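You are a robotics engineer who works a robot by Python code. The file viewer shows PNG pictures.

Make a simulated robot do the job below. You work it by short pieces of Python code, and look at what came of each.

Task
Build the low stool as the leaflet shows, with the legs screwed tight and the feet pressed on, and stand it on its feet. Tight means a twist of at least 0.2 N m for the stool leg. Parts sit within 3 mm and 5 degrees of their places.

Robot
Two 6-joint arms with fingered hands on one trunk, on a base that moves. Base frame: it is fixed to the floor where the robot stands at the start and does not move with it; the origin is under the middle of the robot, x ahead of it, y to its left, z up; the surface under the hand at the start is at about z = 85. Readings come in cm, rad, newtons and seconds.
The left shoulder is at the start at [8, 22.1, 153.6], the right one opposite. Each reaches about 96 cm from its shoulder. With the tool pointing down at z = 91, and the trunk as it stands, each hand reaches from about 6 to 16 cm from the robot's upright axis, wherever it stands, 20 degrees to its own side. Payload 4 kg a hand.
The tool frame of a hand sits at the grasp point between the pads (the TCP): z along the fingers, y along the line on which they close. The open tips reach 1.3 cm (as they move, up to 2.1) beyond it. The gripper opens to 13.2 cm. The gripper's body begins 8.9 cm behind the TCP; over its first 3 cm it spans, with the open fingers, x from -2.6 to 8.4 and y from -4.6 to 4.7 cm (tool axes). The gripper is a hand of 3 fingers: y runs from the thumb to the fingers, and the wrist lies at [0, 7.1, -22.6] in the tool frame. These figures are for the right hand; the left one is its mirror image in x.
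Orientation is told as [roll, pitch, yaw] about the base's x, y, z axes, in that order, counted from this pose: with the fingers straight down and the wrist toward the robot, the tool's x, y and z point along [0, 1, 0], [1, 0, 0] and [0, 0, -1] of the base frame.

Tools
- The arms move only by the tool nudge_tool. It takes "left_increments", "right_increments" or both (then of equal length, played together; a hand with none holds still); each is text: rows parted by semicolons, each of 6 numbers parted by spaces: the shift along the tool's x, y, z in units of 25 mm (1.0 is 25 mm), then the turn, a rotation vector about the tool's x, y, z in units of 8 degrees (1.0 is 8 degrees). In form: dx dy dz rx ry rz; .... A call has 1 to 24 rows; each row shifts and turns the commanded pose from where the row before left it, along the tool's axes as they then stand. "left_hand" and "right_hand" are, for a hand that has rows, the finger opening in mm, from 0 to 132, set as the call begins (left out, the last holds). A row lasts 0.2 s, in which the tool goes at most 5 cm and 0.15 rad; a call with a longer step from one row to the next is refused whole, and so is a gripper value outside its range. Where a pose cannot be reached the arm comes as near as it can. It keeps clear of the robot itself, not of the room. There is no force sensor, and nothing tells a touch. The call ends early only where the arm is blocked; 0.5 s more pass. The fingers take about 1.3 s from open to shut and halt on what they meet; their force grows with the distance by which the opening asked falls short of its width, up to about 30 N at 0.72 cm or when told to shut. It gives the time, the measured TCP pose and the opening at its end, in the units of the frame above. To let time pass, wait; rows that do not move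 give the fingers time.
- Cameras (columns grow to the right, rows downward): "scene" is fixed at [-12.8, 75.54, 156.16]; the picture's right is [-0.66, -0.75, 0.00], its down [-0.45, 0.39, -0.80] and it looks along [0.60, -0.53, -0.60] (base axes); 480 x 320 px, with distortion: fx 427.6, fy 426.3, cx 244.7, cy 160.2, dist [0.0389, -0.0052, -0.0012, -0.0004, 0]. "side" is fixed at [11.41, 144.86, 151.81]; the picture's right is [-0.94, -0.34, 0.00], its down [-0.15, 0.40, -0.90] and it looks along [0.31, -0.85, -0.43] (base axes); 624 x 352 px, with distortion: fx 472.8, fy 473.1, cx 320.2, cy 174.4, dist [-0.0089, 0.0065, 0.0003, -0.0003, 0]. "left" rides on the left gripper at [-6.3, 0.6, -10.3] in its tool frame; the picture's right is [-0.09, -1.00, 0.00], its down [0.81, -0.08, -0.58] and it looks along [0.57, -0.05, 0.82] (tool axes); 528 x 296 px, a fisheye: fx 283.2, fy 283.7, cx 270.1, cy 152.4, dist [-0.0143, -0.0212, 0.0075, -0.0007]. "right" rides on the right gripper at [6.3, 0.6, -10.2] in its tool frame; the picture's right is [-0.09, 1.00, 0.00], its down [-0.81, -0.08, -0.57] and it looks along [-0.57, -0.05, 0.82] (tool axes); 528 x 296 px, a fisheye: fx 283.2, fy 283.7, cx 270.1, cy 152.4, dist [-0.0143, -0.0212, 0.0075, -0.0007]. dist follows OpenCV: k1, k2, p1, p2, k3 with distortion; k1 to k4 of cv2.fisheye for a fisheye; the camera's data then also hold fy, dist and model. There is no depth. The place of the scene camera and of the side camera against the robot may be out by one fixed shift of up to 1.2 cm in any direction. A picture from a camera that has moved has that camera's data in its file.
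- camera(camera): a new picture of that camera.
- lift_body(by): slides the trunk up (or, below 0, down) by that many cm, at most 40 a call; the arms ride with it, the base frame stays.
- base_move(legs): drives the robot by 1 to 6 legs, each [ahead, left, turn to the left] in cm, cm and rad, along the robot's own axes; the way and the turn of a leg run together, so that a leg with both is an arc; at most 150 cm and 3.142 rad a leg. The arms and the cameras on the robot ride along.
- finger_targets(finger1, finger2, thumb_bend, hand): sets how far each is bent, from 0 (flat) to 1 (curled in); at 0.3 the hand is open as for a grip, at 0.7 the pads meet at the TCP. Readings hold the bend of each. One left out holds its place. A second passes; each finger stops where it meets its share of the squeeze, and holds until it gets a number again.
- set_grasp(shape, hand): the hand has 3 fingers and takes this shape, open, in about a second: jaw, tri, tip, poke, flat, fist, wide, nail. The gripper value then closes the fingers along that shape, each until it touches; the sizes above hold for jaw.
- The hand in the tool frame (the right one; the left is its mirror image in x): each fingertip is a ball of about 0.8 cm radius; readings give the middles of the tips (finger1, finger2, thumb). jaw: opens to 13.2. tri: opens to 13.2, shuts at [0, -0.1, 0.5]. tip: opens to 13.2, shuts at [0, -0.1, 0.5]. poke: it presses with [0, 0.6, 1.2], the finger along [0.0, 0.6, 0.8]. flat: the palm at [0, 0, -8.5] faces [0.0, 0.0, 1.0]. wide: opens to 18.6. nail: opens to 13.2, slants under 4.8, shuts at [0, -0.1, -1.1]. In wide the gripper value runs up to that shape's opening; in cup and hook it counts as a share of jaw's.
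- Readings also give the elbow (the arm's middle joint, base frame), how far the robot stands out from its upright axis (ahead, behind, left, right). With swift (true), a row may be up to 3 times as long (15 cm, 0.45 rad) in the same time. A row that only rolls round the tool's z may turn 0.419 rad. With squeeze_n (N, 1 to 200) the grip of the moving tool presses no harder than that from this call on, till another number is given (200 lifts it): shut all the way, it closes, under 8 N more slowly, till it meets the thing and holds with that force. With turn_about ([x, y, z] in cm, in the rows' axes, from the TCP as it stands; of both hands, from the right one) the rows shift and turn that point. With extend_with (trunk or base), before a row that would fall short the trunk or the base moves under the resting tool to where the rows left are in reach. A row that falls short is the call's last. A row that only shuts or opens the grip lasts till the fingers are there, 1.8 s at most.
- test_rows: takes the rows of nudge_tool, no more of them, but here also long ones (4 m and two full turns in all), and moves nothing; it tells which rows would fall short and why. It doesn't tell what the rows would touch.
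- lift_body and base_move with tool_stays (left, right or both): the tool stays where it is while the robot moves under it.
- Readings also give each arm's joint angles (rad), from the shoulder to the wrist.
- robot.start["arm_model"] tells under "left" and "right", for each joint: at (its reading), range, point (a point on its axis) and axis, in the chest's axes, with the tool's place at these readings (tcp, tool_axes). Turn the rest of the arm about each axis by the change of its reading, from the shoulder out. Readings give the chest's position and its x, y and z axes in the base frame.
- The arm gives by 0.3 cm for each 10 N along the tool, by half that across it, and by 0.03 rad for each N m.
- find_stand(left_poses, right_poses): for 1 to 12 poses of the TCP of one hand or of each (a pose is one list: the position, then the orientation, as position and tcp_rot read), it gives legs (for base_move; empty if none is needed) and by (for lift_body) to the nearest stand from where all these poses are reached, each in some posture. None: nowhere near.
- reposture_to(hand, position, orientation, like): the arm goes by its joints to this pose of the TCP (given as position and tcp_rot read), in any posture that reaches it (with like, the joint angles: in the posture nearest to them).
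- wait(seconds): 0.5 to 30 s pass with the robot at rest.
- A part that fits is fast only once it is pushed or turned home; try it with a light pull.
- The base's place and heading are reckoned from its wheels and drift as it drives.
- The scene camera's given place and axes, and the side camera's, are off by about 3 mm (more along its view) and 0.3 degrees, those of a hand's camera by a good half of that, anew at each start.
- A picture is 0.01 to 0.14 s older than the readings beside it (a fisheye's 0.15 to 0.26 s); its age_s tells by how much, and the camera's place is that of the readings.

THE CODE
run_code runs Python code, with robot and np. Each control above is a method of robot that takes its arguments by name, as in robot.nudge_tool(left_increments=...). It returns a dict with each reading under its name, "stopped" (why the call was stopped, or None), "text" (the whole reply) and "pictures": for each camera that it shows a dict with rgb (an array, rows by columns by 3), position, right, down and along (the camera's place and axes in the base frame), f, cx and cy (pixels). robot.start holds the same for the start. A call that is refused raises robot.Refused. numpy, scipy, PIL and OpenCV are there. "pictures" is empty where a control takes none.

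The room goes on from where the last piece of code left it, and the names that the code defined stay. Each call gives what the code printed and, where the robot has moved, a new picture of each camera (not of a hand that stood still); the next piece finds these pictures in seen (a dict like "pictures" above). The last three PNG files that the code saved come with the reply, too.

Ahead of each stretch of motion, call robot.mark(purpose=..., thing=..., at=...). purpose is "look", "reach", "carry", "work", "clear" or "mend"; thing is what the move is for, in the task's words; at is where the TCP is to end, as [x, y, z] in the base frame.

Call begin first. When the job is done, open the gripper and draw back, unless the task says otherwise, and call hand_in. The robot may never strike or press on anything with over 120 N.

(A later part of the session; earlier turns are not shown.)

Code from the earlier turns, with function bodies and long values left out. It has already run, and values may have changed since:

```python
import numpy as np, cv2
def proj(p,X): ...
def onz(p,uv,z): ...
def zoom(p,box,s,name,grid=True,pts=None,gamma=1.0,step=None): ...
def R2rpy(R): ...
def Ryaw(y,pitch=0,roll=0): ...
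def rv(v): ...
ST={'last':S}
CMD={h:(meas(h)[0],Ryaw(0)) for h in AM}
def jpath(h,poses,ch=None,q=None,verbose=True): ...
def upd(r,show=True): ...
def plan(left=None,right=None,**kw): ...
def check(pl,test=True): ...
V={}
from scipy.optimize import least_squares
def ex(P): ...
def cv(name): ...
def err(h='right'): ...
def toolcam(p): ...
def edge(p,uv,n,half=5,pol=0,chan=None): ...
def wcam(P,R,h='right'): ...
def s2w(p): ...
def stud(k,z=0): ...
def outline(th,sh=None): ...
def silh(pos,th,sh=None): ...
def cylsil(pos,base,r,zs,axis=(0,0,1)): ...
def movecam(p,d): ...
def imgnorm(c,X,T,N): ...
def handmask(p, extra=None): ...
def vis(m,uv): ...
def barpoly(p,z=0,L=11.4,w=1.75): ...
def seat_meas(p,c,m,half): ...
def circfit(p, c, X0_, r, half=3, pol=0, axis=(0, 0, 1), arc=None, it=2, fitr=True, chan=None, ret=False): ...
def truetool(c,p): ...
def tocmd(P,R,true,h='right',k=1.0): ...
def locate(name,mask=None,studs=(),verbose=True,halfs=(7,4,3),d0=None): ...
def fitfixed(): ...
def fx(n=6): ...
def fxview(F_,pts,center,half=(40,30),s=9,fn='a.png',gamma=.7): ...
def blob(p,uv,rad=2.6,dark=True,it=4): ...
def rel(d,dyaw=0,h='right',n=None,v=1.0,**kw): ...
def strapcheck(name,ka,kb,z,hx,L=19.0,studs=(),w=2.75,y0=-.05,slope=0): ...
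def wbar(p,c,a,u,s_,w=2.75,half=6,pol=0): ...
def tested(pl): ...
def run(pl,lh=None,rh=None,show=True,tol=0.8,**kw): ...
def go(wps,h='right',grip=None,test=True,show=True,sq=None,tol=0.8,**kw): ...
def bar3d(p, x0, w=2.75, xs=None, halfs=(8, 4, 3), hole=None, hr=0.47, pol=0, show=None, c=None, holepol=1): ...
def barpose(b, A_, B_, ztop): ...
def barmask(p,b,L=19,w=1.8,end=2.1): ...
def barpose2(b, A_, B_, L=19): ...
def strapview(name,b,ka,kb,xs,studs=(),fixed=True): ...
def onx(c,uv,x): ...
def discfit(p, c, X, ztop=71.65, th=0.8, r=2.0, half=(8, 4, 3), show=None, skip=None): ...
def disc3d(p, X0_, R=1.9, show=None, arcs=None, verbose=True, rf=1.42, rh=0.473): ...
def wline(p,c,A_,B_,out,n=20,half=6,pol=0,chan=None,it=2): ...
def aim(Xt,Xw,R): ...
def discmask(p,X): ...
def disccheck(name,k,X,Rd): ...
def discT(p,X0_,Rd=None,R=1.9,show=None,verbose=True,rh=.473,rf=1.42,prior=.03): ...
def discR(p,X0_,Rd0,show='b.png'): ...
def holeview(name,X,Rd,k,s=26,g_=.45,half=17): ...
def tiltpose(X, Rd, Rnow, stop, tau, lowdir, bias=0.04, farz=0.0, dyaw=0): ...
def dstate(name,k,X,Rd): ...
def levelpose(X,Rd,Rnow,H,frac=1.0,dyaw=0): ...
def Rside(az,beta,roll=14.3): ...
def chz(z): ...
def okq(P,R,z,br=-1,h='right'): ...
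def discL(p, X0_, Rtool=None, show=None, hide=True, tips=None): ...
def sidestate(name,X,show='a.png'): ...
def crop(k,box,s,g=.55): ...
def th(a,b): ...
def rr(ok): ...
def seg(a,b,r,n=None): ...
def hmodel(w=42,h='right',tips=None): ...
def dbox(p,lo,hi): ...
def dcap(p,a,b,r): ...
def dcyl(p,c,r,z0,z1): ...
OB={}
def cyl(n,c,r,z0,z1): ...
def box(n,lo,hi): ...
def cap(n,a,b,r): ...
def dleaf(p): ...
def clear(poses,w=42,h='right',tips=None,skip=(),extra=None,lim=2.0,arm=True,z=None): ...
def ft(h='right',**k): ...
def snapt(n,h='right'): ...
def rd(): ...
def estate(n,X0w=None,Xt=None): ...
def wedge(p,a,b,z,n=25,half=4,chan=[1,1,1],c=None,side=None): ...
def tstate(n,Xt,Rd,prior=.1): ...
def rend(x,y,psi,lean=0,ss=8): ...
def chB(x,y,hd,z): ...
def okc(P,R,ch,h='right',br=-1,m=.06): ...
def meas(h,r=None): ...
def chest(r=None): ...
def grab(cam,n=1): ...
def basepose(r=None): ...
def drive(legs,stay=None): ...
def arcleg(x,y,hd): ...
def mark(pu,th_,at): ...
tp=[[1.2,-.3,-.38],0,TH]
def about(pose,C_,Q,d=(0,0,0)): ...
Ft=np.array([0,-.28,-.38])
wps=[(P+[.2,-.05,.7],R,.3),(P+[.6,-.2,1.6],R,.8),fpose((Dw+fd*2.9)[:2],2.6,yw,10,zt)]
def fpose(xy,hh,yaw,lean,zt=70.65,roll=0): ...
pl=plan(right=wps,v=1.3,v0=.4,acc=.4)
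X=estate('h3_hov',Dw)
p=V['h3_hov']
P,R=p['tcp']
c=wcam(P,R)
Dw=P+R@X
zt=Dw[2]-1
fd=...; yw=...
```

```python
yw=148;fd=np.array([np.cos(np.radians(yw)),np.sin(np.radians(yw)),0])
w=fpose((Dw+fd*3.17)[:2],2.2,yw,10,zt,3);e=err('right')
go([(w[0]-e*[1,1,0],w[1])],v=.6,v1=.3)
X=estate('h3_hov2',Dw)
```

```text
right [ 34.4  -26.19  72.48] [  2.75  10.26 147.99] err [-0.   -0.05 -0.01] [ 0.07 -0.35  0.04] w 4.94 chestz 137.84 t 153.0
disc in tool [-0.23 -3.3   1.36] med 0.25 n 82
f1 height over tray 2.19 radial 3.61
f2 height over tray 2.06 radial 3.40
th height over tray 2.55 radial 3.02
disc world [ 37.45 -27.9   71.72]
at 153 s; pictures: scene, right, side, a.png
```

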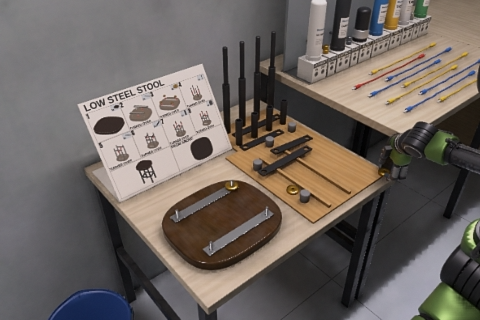

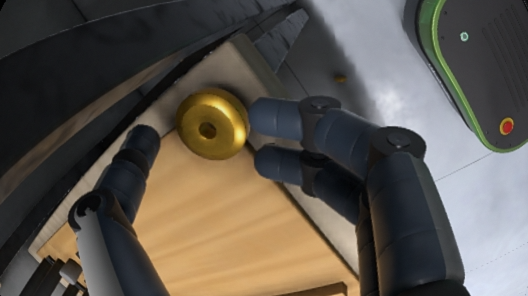

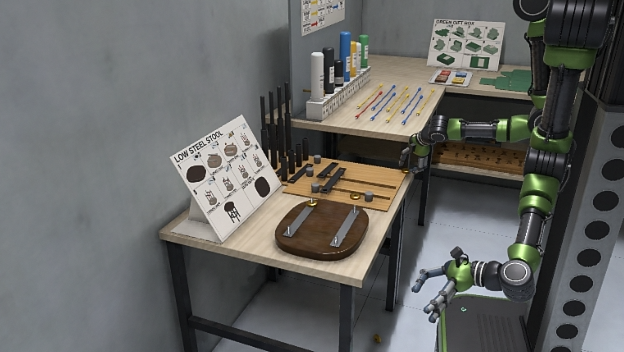

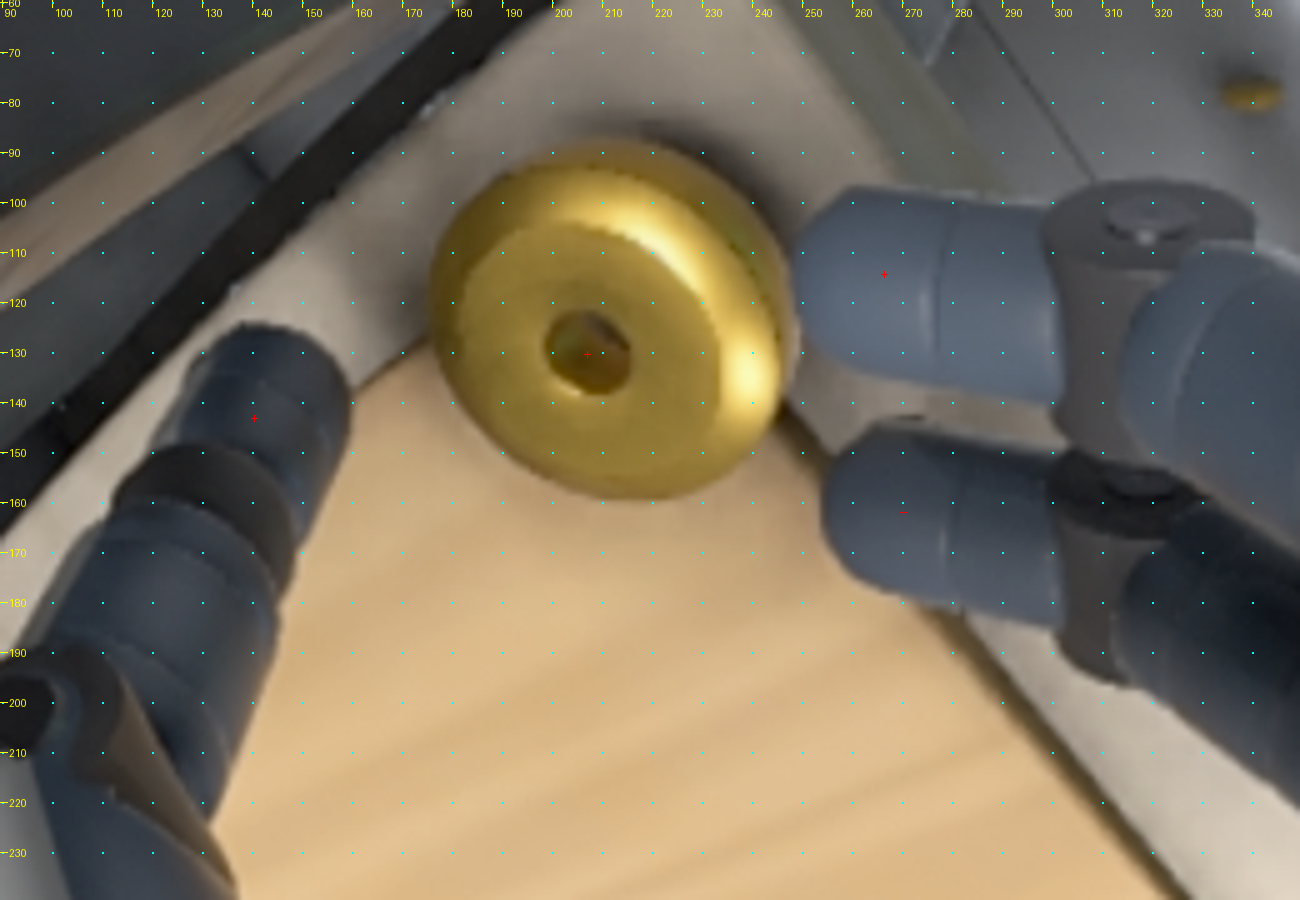

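```python
P,R=CMD['right'];lx=np.array([-fd[1],fd[0],0]);Fw=P+R@Ft
R2=Ryaw(148,9.3,3)
a1=Fw-fd*.12-lx*.15+[0,0,-.3];a2=a1+[0,0,-1.22];a3=a2-fd*.6-lx*.08
wps=[(aim(Ft,a1,R),R,.1),(aim(Ft,a2,R2),R2,.15),(aim(Ft,a3,R2),R2)]
go(wps,v=.5,v0=.4,v1=.25,sq=7)
X=estate('h3_at2',Dw)
```

```text
right [ 35.18 -26.47  70.96] [  3.27   9.11 148.28] err [ 0.05 -0.15 -0.01] [-0.12  0.3   0.24] w 4.94 chestz 137.84 t 154.5
disc in tool [-0.06 -2.98 -0.2 ] med 0.14 n 78
f1 height over tray 0.78 radial 3.03
f2 height over tray 0.63 radial 2.88
th height over tray 1.00 radial 3.62
disc world [ 37.69 -27.94  71.62]
at 154 s; pictures: scene, right, side, a.png
```

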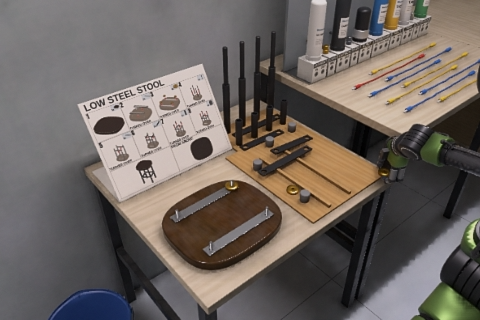

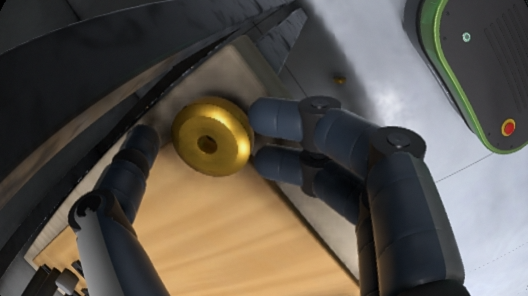

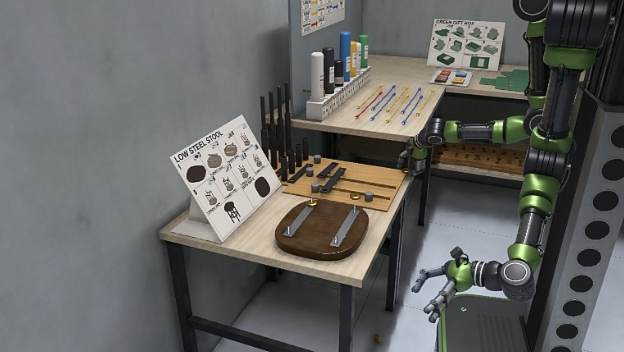

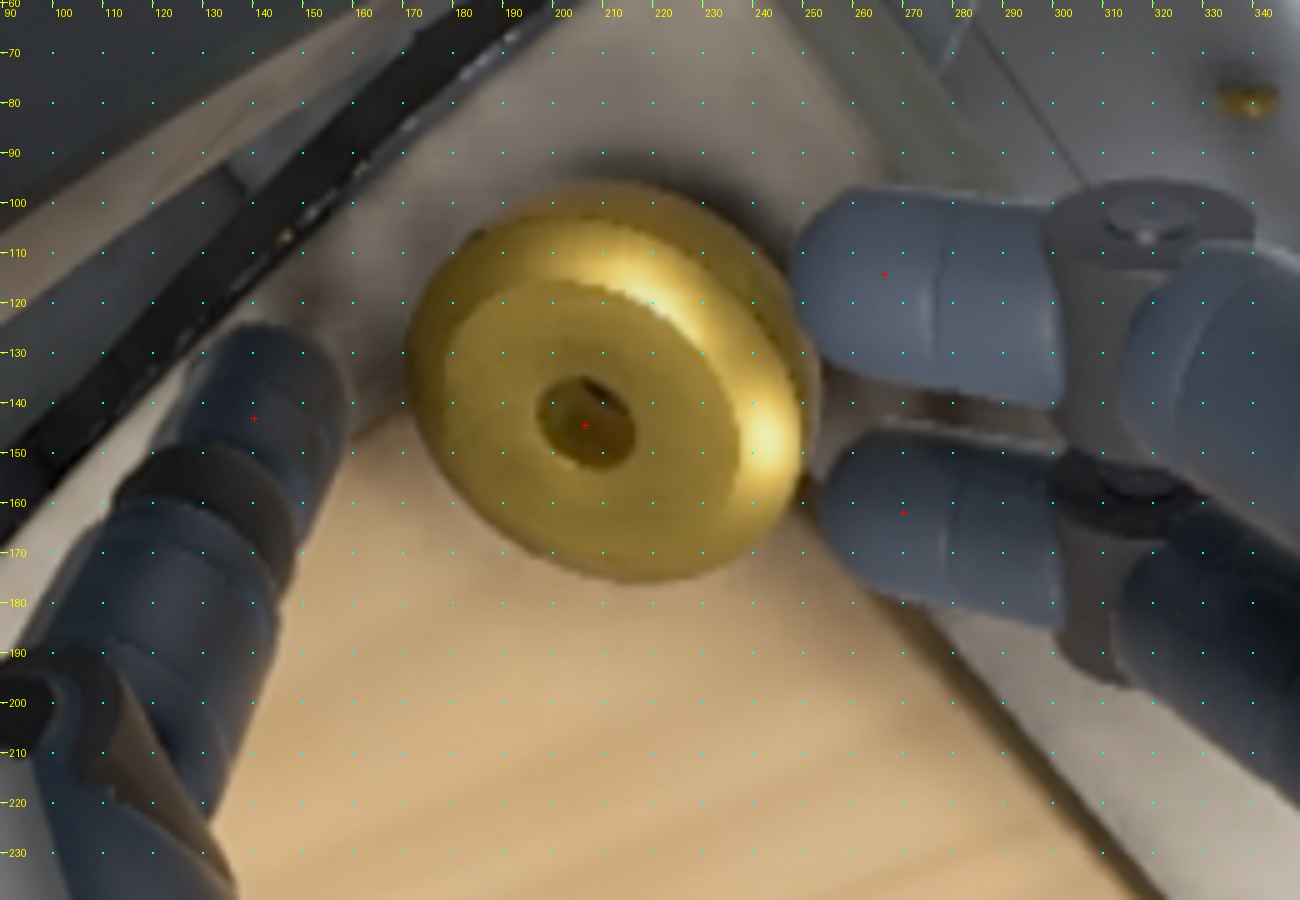

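```python
rel(-fd*.2+[0,0,-.08],v=.4,n=1)
r=ft(thumb_bend=.5)
if r['right_fingertips'][2][1]<-5.3:
    r=robot.wait(seconds=.6);upd(r,['right']);print(r['right_fingertips'],r['right_bend'])
X=estate('h3_grip',Xt=X+[0,.35,0])
```

```text
right [ 35.25 -26.67  70.84] [  3.27   9.11 148.28] err [-0.05 -0.24 -0.05] [-0.12  0.3   0.24] w 4.94 chestz 137.84 t 155.0
right [ 35.42 -26.8   71.01] [  3.15   9.45 147.77] err [ 0.12 -0.37  0.12] [-0.21 -0.05 -0.26] w 3.65 chestz 137.74 t 156.3
tips [[1.22, -0.23, -0.34], [-1.1, -0.22, -0.3], [-0.05, -5.23, 0.57]] bend [0.76, 0.76, 0.4]
disc in tool [-0.05 -2.62 -0.38] med 0.35 n 65
f1 height over tray 0.64 radial 2.68
f2 height over tray 0.47 radial 2.57
th height over tray 0.50 radial 2.73
disc world [ 37.59 -28.09  71.81]
at 156 s; pictures: scene, right, side, a.png
```

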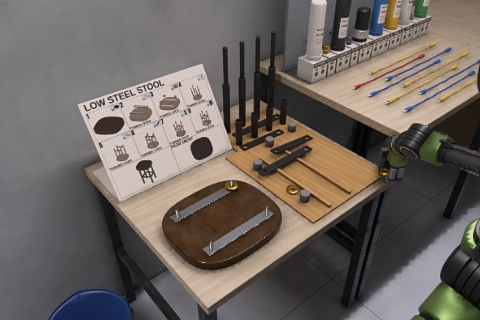

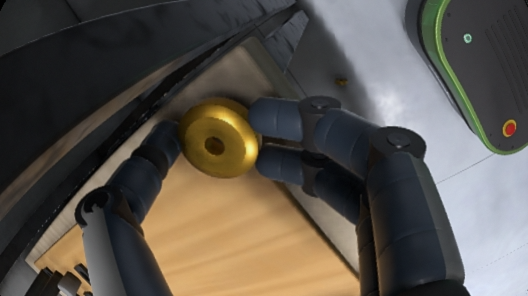

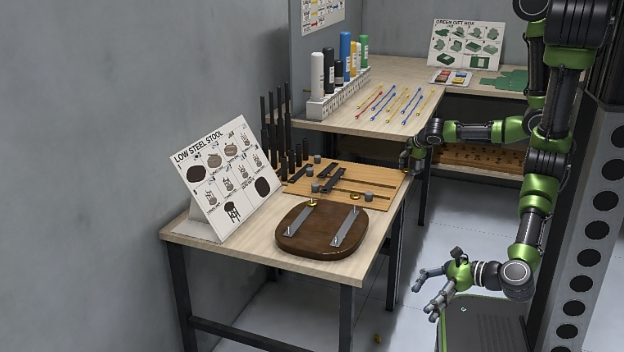

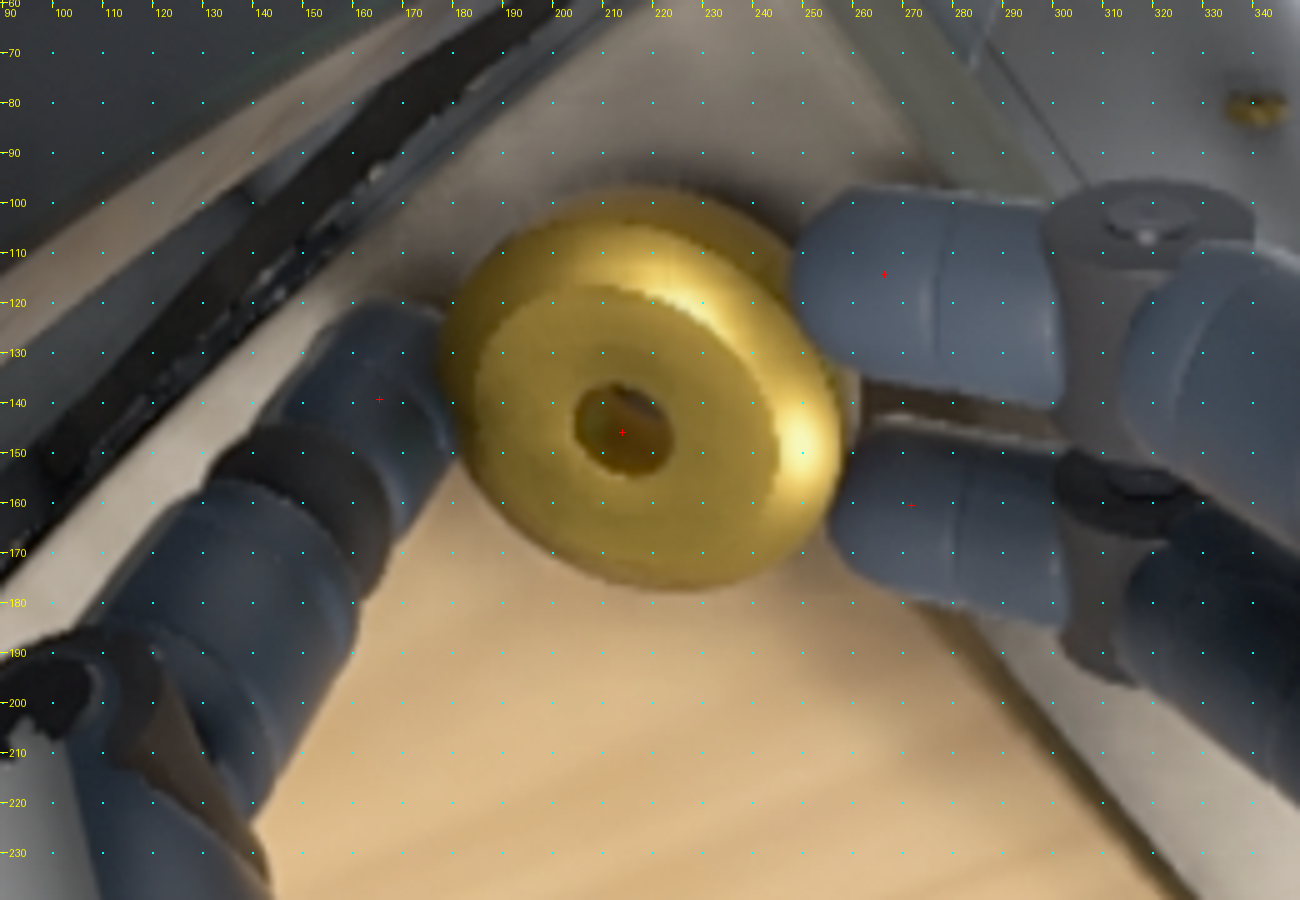

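```python
P,R=meas('right')
X,Rd=tstate('h3_grip',X,R.T@Ryaw(148),prior=.1)
X=discL(V['h3_grip'],X,tips=V['h3_grip']['tips'],show='c.png')
```

```text
disc in tool [-0.23 -2.7  -0.06] tilt [-0.64 -0.67] med 0.22 n 72
disc world [ 37.79 -28.02  71.5 ] tilt 0.9 low side az -78
f1 over disc bottom 0.93 radial 2.88 z 71.45
f2 over disc bottom 0.74 radial 2.62 z 71.28
th over disc bottom 0.83 radial 2.61 z 71.30
disc in tool [-0.06 -2.62 -0.36] med 0.33 n 66
at 156 s; pictures: b.png, a.png, c.png
```

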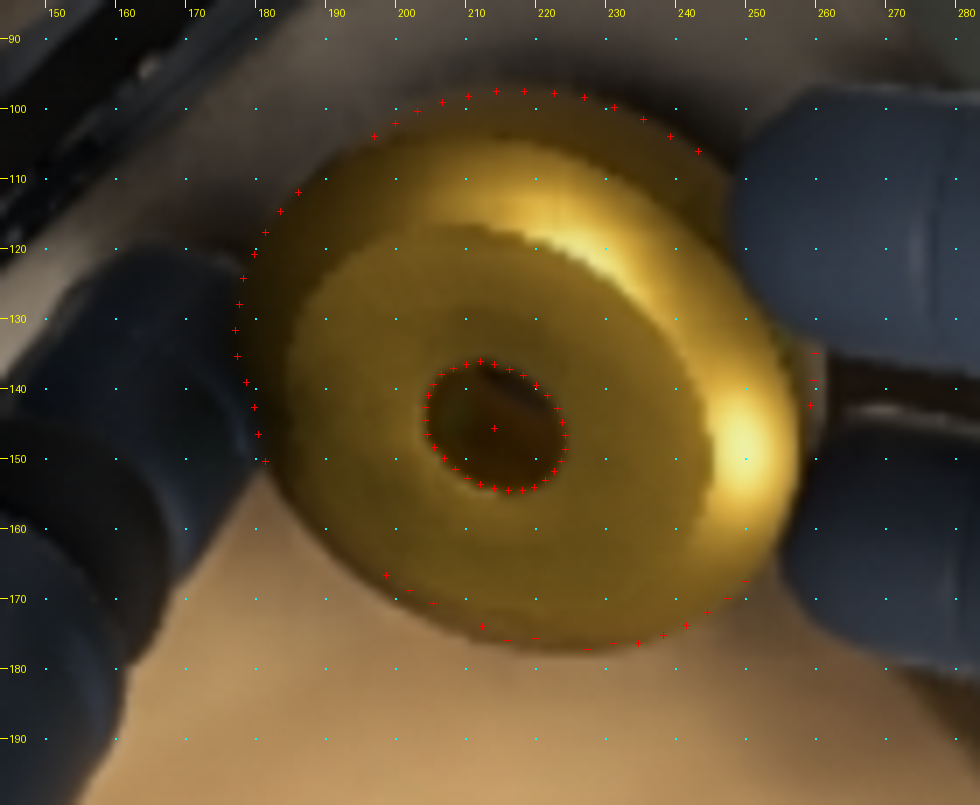

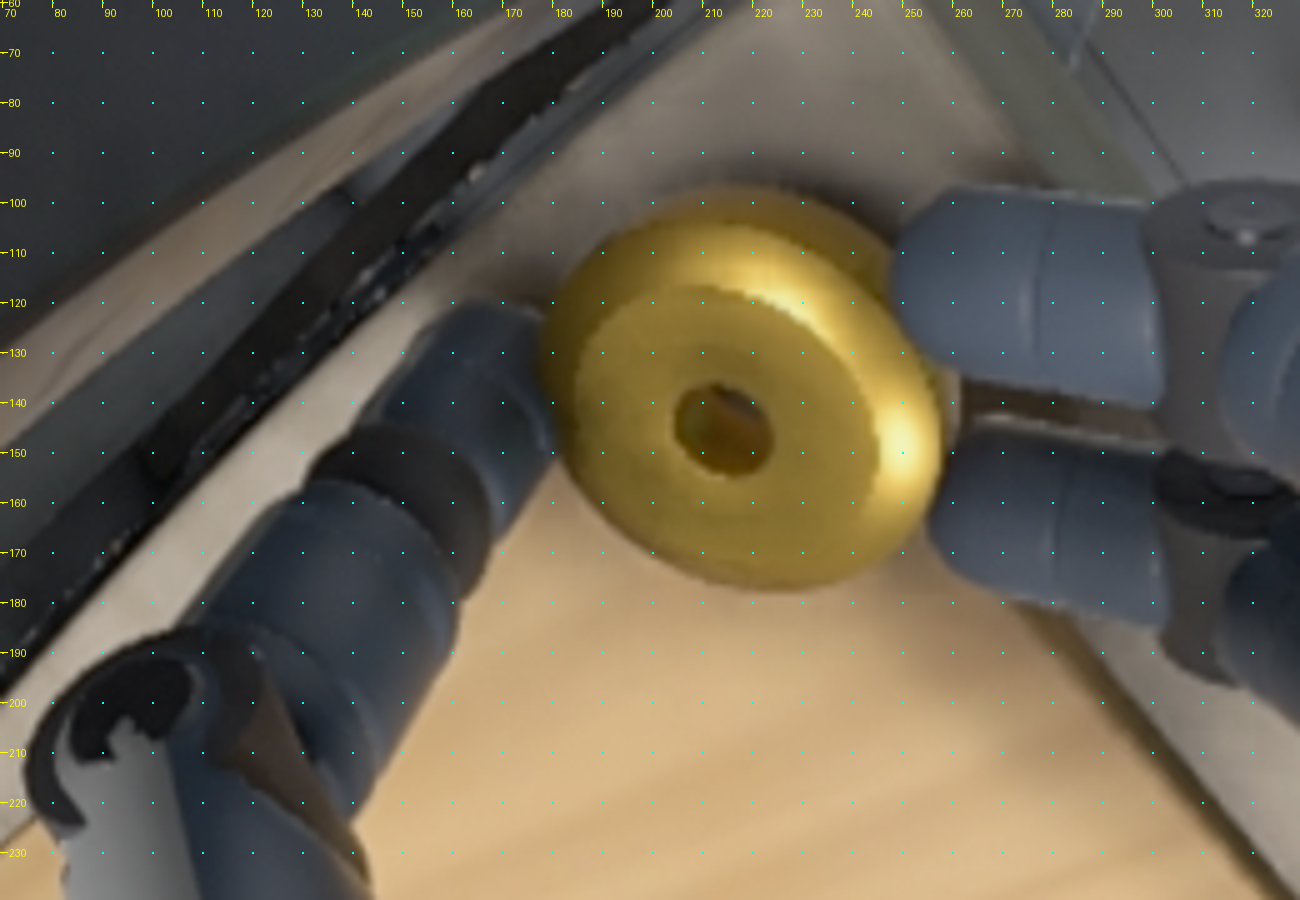

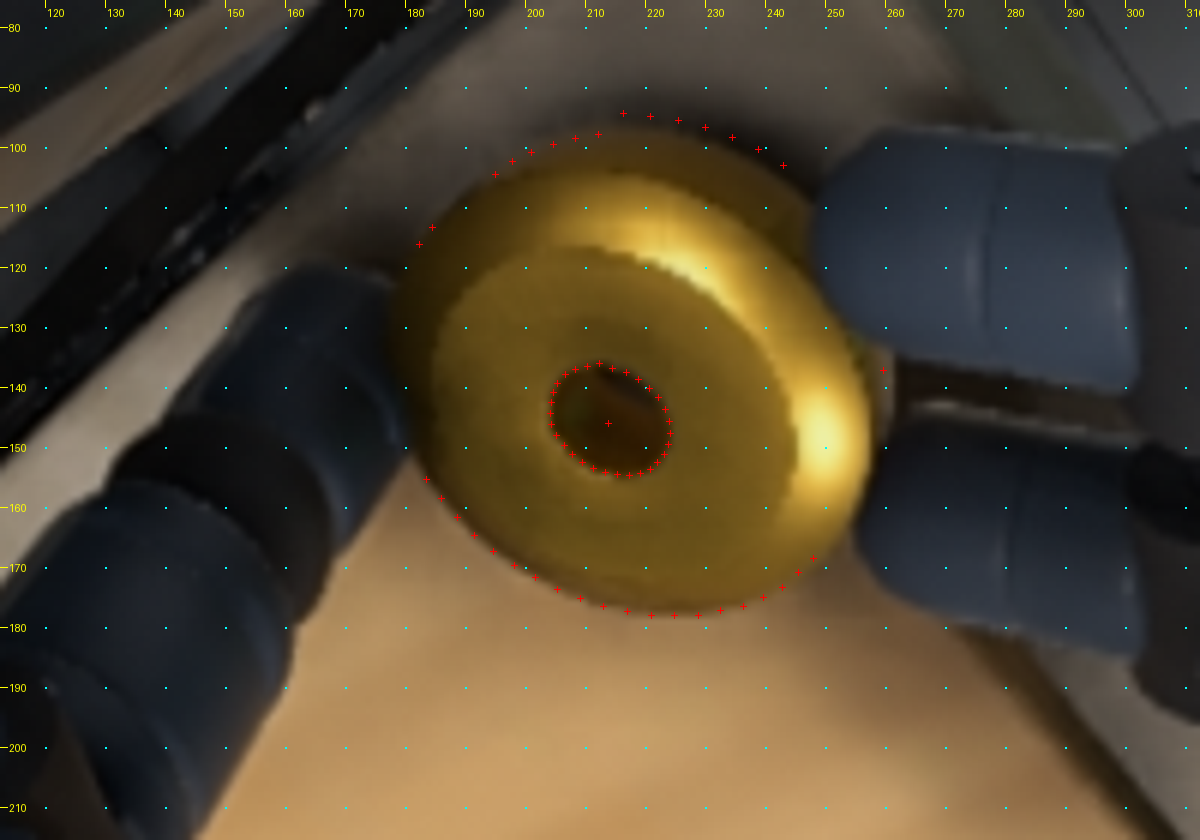

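```python
P,R=CMD['right'];Fw=P+R@Ft;Rn=Ryaw(148,10.8,2.3)
go([(aim(Ft,Fw+[0,0,.04],Rn),Rn)],v=.4,n=1);print(ST['last']['right_fingertips'],ST['last']['right_bend'])
r=ft(thumb_bend=.5)
X,Rd=tstate('h3_grip2',np.array([-.13,-2.6,-.2]),Rd,prior=.1)
```

```text
right [ 35.24 -26.6   70.97] [  2.41  10.77 148.05] err [-0.07 -0.17  0.05] [-0.07  0.08  0.03] w 3.53 chestz 137.73 t 156.8
[[1.22, -0.23, -0.34], [-1.1, -0.22, -0.3], [-0.04, -5.07, 0.63]] [0.76, 0.76, 0.4]
right [ 35.37 -26.72  70.86] [  2.35  11.12 147.88] err [ 0.06 -0.29 -0.06] [-0.21 -0.24 -0.13] w 3.47 chestz 137.73 t 158.2
tips [[1.22, -0.23, -0.34], [-1.19, -0.28, -0.23], [0.06, -5.03, 0.51]] bend [0.76, 0.76, 0.42]
disc in tool [-0.21 -2.64  0.04] tilt [ 0.92 -1.04] med 0.15 n 66
disc world [ 37.68 -27.93  71.32] tilt 3.2 low side az -160
f1 over disc bottom 1.11 radial 2.82 z 71.29
f2 over disc bottom 0.80 radial 2.56 z 71.09
th over disc bottom 0.94 radial 2.45 z 71.33
at 158 s; pictures: scene, side, b.png, a.png
```

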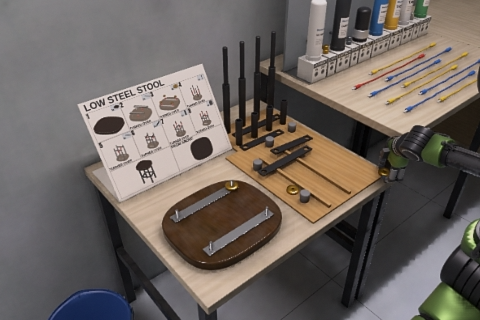

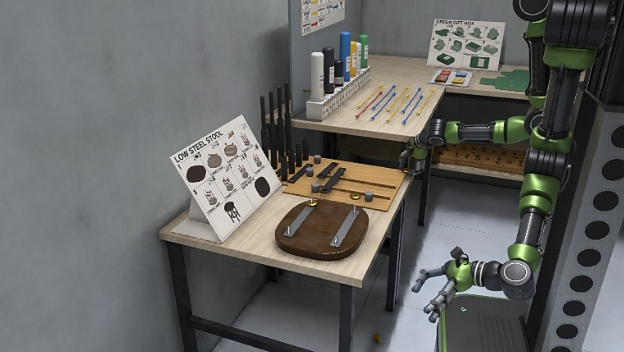

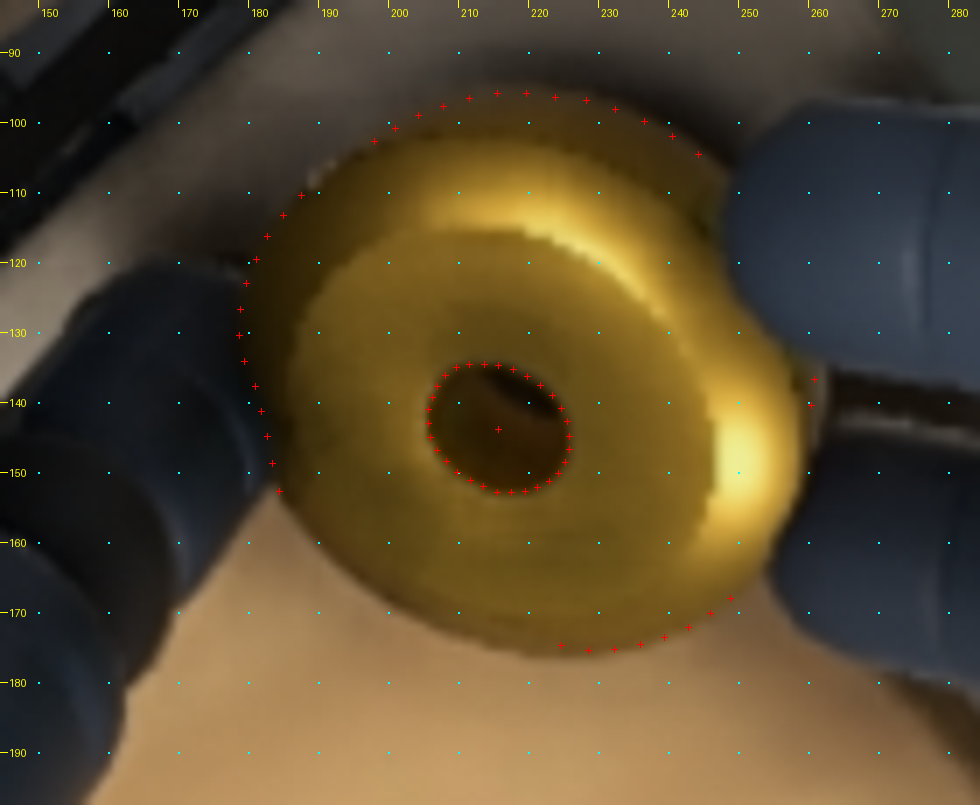

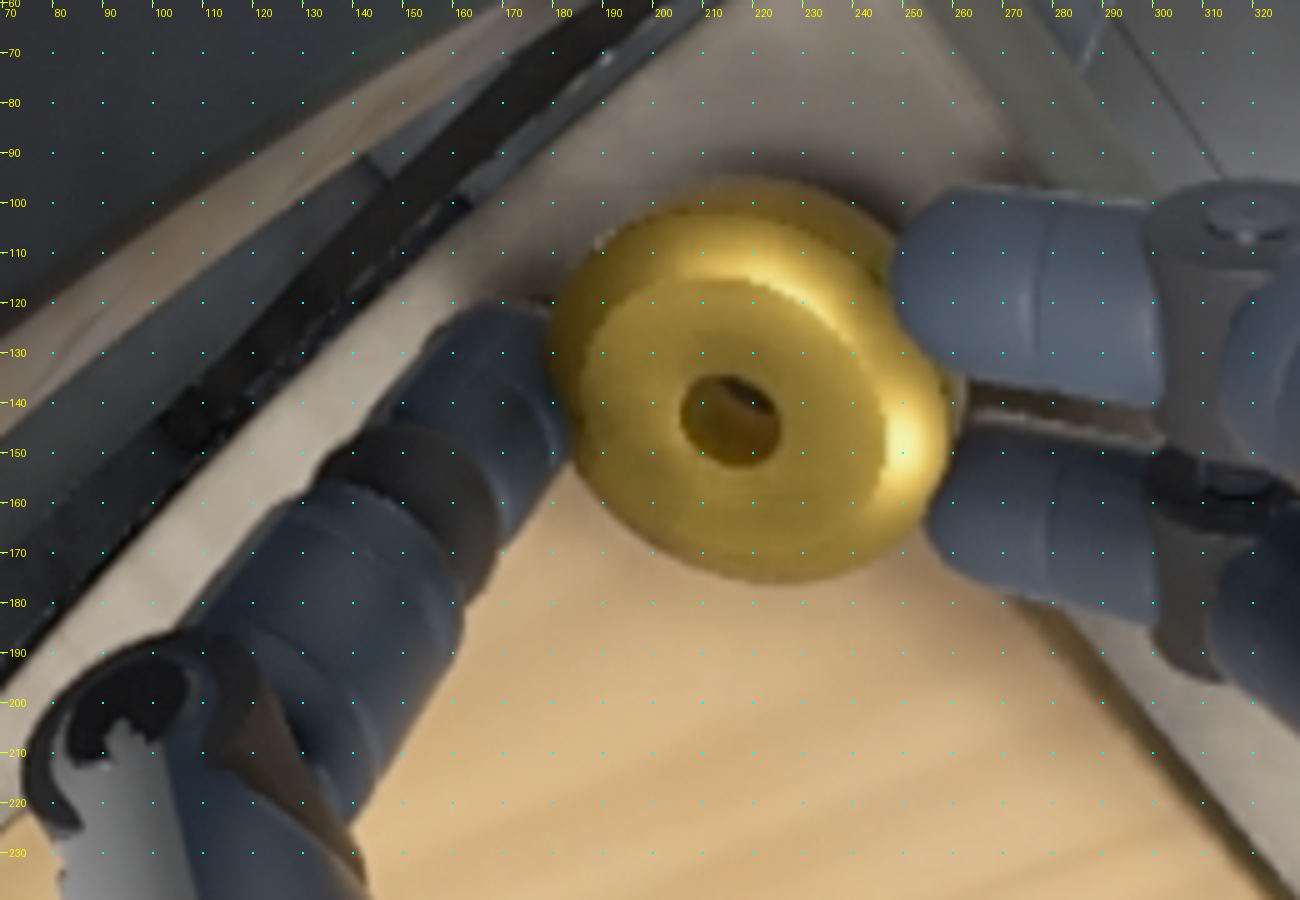

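```python
P,R=CMD['right']
mark('carry','disc',aim([0,-2.6,-.2],stud('NR',3)+[0,0,1],Ryaw(160,10)))
go([(P+[0,0,.9],R,.25),(P+[1.2,1.6,1.4],R)],v=.45,v0=.25);print(ST['last']['right_fingertips'],ST['last']['right_bend'])
X=estate('h3_up',Xt=np.array([-.13,-2.6,-.15]))
```

```text
right [ 36.48 -25.03  72.38] [  2.52  10.77 147.99] err [-0.03 -0.2   0.06] [-0.17  0.14 -0.05] w 3.19 chestz 137.86 t 160.0
[[1.18, -0.35, -0.3], [-1.2, -0.17, -0.18], [-0.07, -4.74, 0.38]] [0.76, 0.76, 0.46]
disc in tool [-0.15 -2.4  -0.2 ] med 1.31 n 55
f1 height over tray 0.77 radial 2.43
f2 height over tray 0.52 radial 2.42
th height over tray 0.87 radial 2.41
disc world [ 38.53 -26.13  73.02]
at 160 s; pictures: scene, right, side, a.png
```

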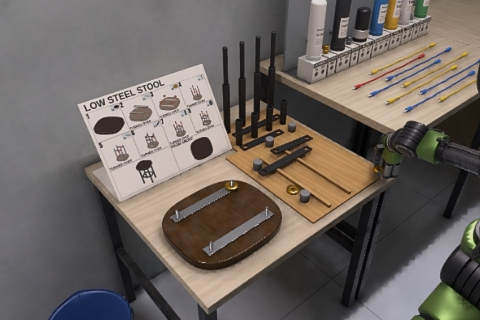

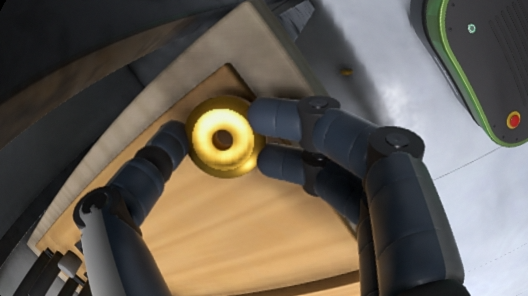

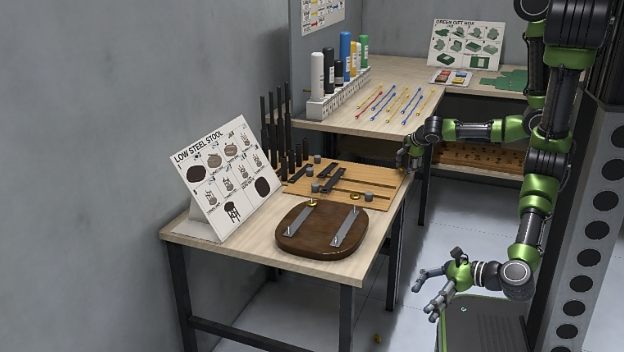

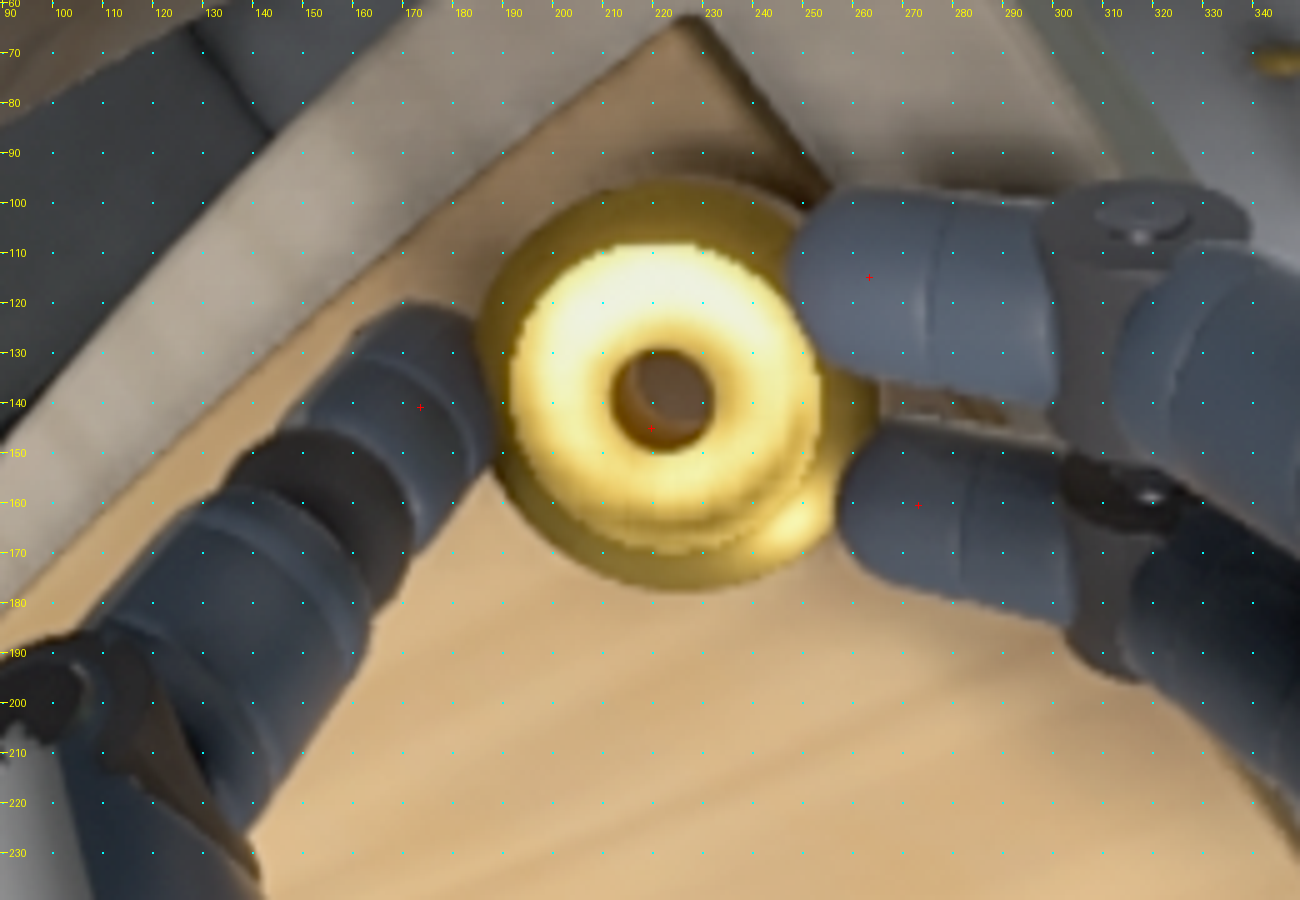

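```python
def discF(p,X0_,ax0,show=None,tips=None,prior=.3,verbose=True):
    # disc pose in the tool frame from outline, top-face rim and hole; ax0 = axis from bevel side to bottom side
    c=toolcam(p);ax0=np.array(ax0,float)/np.linalg.norm(ax0);e1=np.cross([0,1.,0],ax0);e1/=np.linalg.norm(e1);B0=np.c_[e1,np.cross(ax0,e1),ax0]
    a_=np.radians(np.arange(0,360,5.));N=np.c_[np.cos(a_),np.sin(a_),0*a_];T=np.cross([0,0,1],N);x=np.r_[X0_,0,0];fr=lambda x:B0@rv(np.r_[x[3:5],0])
    tips=[np.array(t,float) for t in (tips or p['tips'])];im=p['f32'];ch=(im[...,0]+im[...,1]-2*im[...,2])/(im.sum(2)+30)*100
    q=dict(p);q['f32']=np.dstack([ch,im.mean(2),ch*0])
    for h in (7,4,2.5):
        F=fr(x);near=N@(F.T@(c['position']-x[:3]))>1.9;dz=np.where(near,1.0,.24)[:,None]*[0,0,1]
        M=np.r_[1.9*N+dz,.473*N[::2],1.42*N[::2]];TT=np.r_[T,T[::2],T[::2]];NN=np.r_[N,N[::2],N[::2]];n1=len(N);n2=n1+len(N[::2])
        a,n=imgnorm(c,x[:3]+M@F.T,TT@F.T,NN@F.T);uv=[];gs=[]
        for i in range(len(a)):
            if i<n1:e=edge(q,a[i],n[i],h,1,chan=[-1,0,0])
            elif i<n2:e=edge(q,a[i],n[i],h,1,chan=[0,1,0])
            else:e=max(edge(q,a[i],n[i],min(h,4),1,chan=[0,1,0]),edge(q,a[i],n[i],min(h,4),1,chan=[0,-1,0]),key=lambda z:z[1])
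            uv.append(e[0]);gs.append(e[1])
        uv=np.array(uv);gs=np.array(gs);k=gs>np.r_[np.full(n1,2.5),np.full(n2-n1,3),np.full(len(a)-n2,6)]
        for tp_ in tips:k&=np.linalg.norm(a-proj(c,tp_),axis=1)>20.5
        s=least_squares(lambda x:np.r_[(((proj(c,x[:3]+M@fr(x).T)-uv)*n).sum(1)/.3)[k],x[3:]/prior],x,loss='cauchy');x=s.x
    F=fr(x)
    if verbose:
        P,R=p['tcp'];ax=-(R@F[:,2]);print('disc',np.round(x[:3],2),'axis',np.round(F[:,2],3),'med %.2f n %d/%d/%d'%(np.median(np.abs(s.fun))*.3,k[:n1].sum(),k[n1:n2].sum(),k[n2:].sum()),'world',P+R@x[:3],'tilt %.1f low az %.0f'%(np.degrees(np.arccos(ax[2])),np.degrees(np.arctan2(ax[1],ax[0]))))
        print('   tips (over bottom, radial)',[(round(1-(F.T@(t-x[:3]))[2],2),round(float(np.linalg.norm((F.T@(t-x[:3]))[:2])),2)) for t in tips])
    if show:
        u=proj(c,x[:3]).astype(int);zoom(p,(u[0]-70,u[1]-60,u[0]+70,u[1]+55),7,show,pts=np.r_[uv[k],[proj(c,x[:3])]],gamma=.8)
    return x[:3],F
X,Rd=discF(V['h3_up'],[.1,-2.4,0],[-.4,-.05,.9],'a.png')
for k_,x_ in (('h3_grip',[-.13,-2.66,-.2]),('h3_grip2',[-.1,-2.6,-.2]),('h3_at2',[-.06,-2.98,-.2]),('e4_grip2',[0,-2.85,-.1])):discF(V[k_],x_,[-.05,.18,.98])
r=robot.wait(seconds=.6);upd(r,['right']);print(r['right_fingertips'])
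X,Rd=discF(snapt('h3_up2'),X,Rd[:,2],'b.png')
```

```text
disc [-0.08 -2.35  0.13] axis [-0.32  0.04  0.95] med 0.23 n 43/36/30 world [ 38.5  -26.2   72.69] tilt 18.0 low az -149
   tips (over bottom, radial) [(np.float64(1.73), 2.29), (np.float64(0.86), 2.46), (np.float64(0.85), 2.4)]
disc [-0.29 -2.73  0.01] axis [-0.09  0.16  0.98] med 0.22 n 50/36/19 world [ 37.85 -27.99  71.43] tilt 2.2 low az -133
   tips (over bottom, radial) [(np.float64(1.09), 2.94), (np.float64(0.84), 2.65), (np.float64(0.86), 2.57)]
disc [-0.24 -2.66  0.06] axis [-0.09  0.14  0.99] med 0.21 n 48/36/18 world [ 37.71 -27.92  71.3 ] tilt 4.3 low az -167
   tips (over bottom, radial) [(np.float64(1.19), 2.85), (np.float64(0.86), 2.57), (np.float64(0.92), 2.43)]
disc [-0.13 -3.01 -0.09] axis [-0.06  0.16  0.98] med 0.16 n 68/36/21 world [ 37.77 -27.92  71.52] tilt 0.1 low az -63
   tips (over bottom, radial) [(np.float64(0.88), 3.1), (np.float64(0.72), 2.9), (np.float64(1.11), 3.57)]
disc [-0.05 -2.85  0.08] axis [-0.01  0.18  0.98] med 0.16 n 49/36/17 world [ 54.28 -24.79  71.42] tilt 0.8 low az -153
   tips (over bottom, radial) [(np.float64(1.19), 2.72), (np.float64(1.12), 2.71), (np.float64(1.17), 2.41)]
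right [ 36.56 -25.06  72.52] [  2.41  10.89 147.99] err [ 0.05 -0.23  0.2 ] [-0.13 -0.02 -0.03] w 3.19 chestz 137.86 t 160.6
[[1.18, -0.35, -0.3], [-1.2, -0.17, -0.18], [-0.07, -4.74, 0.38]]
disc [-0.09 -2.35  0.13] axis [-0.32  0.04  0.95] med 0.23 n 43/36/30 world [ 38.58 -26.23  72.83] tilt 18.2 low az -149
   tips (over bottom, radial) [(np.float64(1.74), 2.29), (np.float64(0.86), 2.46), (np.float64(0.86), 2.4)]
at 161 s; pictures: scene, side, a.png, b.png
```

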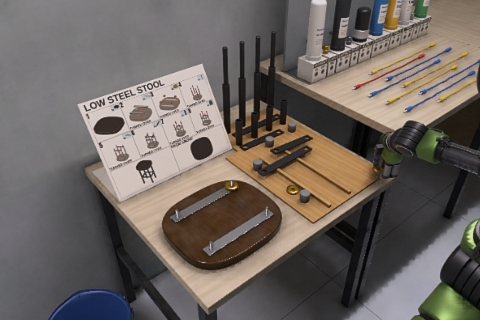

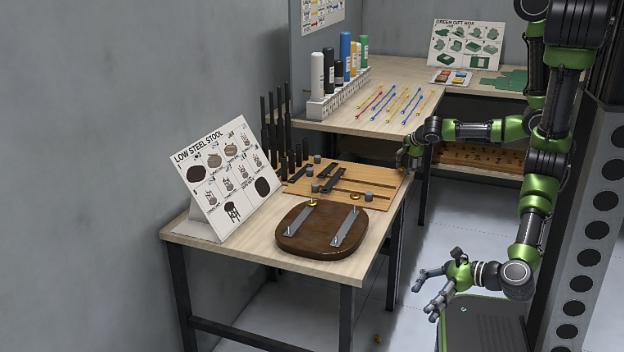

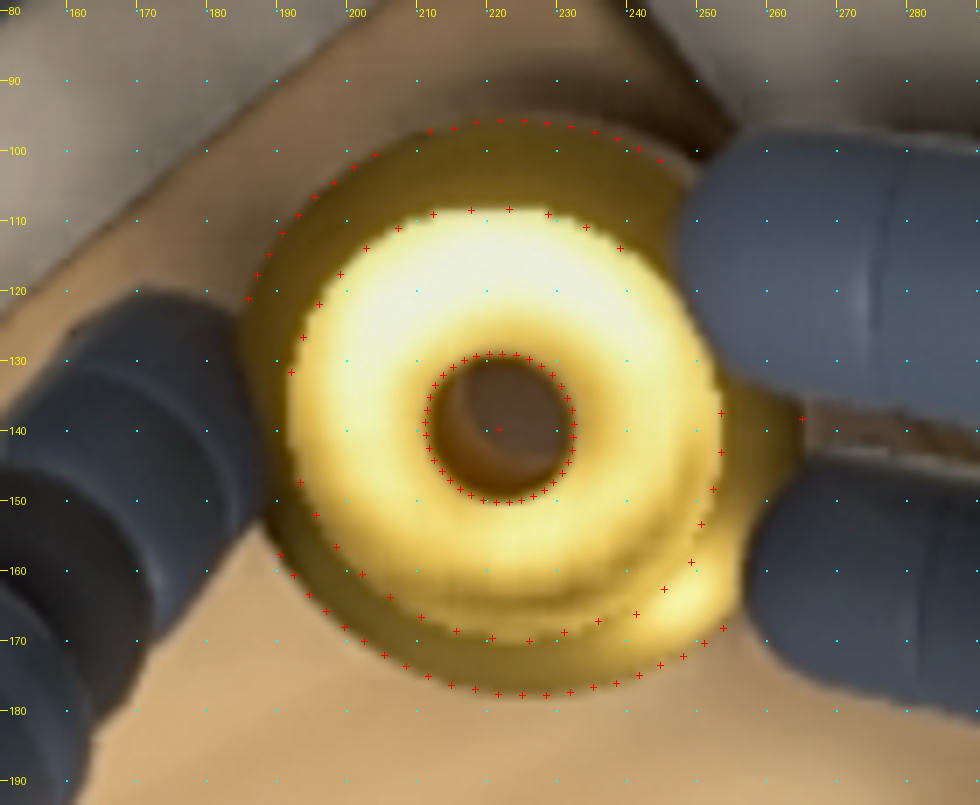

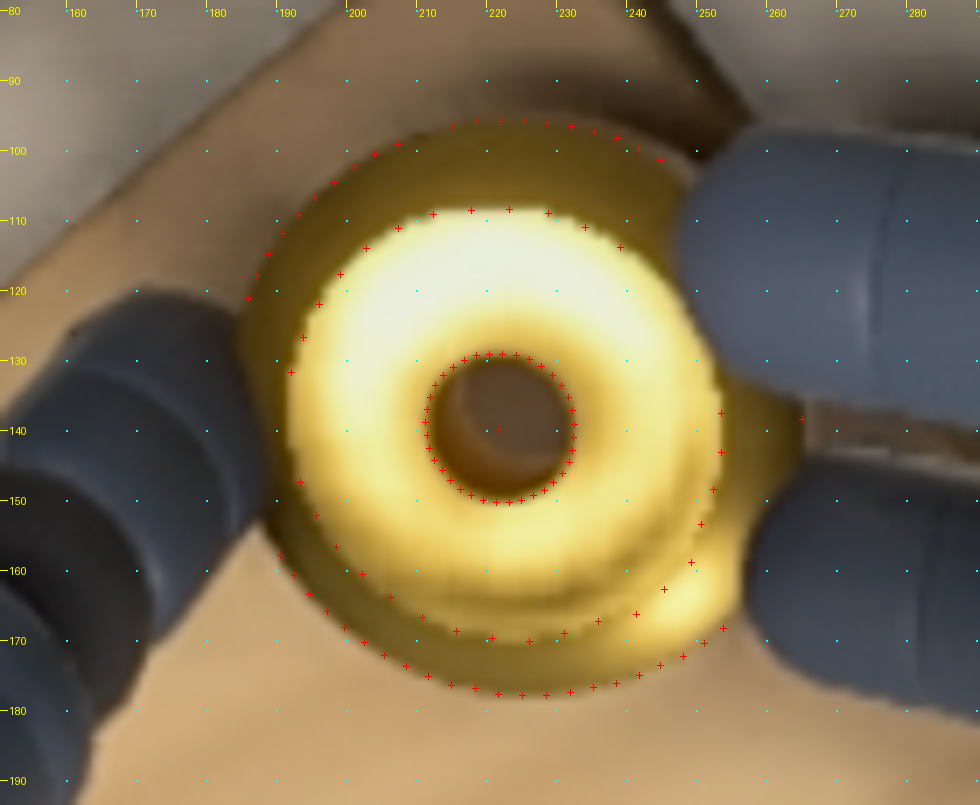

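```python
OB.pop('disc3');cyl('discFR',stud('FR')[:2],1.9,73,74.25)
tp=[[1.2,-.3,-.3],0,[0,-4.75,.4]];Hb=X+Rd[:,2]*1.0
dsp=[np.r_[X+Rd@[1.4*np.cos(a),1.4*np.sin(a),.5],.55] for a in np.arange(0,6.28,.6)]
P,R=CMD['right'];ax=-(R@Rd[:,2]);low=np.degrees(np.arctan2(ax[1],ax[0]));lv=np.r_[ax[:2]/np.linalg.norm(ax[:2]),0]
st=stud('NR',3.0)
w1=(aim(Hb,st+lv*.3+[0,0,1.5],R),R)
wps=[(P+[3,5,2.6],R,4),(w1[0]+[-.5,-5,.2],R,3),w1]
pl=plan(right=wps,v=2.5,v0=.5,v1=.5,acc=.4);check(pl);clear(pl['right'],tips=tp,extra=dsp)
lp=levelpose(X,Rd,R,st+[0,0,-.9]);print(np.degrees(R2rpy(lp[1])));jpath('right',[w1,lp],q=jpath('right',pl['right'],verbose=False)[0][-1]);clear([lp],tips=tp,skip=['stNR'])
go(wps,v=2.5,v0=.5,v1=.5,acc=.4)
p=snapt('h3_h1');X,Rd=discF(p,X,Rd[:,2],'b.png')
```

```text
right n 21 min margin 0.55 maxstep 0.07 bad [] qend [-0.73  0.41  0.    1.09 -0.89 -1.45 -1.63]
every row is in reach
right fingertips at the last pose, as now bent (base frame): [[43.7, 14.4, 78.4], [44.9, 16.4, 78.2], [48.1, 12.9, 78.5]]
clear: [('tray', (0.82, 0, (0.9, -1.5, 0.9))), ('table', (1.3, 0, (0.9, -1.5, 0.9))), ('stNR', (1.52, 20, (0.9, -1.5, 0.9))), ('ntable', (1.68, 0, (6.9, 0.6, -11.2)))]
[ 18.55   2.16 149.85]
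right n 2 min margin 0.34 maxstep 0.72 bad [] qend [-0.68  0.79  0.    0.37 -0.8  -1.38 -1.65]
clear: []
right [43.92 15.38 78.08] [  2.46  10.83 147.99] err [-0.2  -0.25  0.09] [-0.15  0.06 -0.04] w 3.19 chestz 137.79 t 166.1
disc [-0.13 -2.36  0.28] axis [-0.4  -0.02  0.92] med 0.28 n 45/36/30 world [45.99 14.22 78.24] tilt 24.0 low az -151
   tips (over bottom, radial) [(np.float64(2.1), 2.21), (np.float64(1.05), 2.48), (np.float64(0.88), 2.38)]
at 166 s; pictures: scene, right, side, b.png
```

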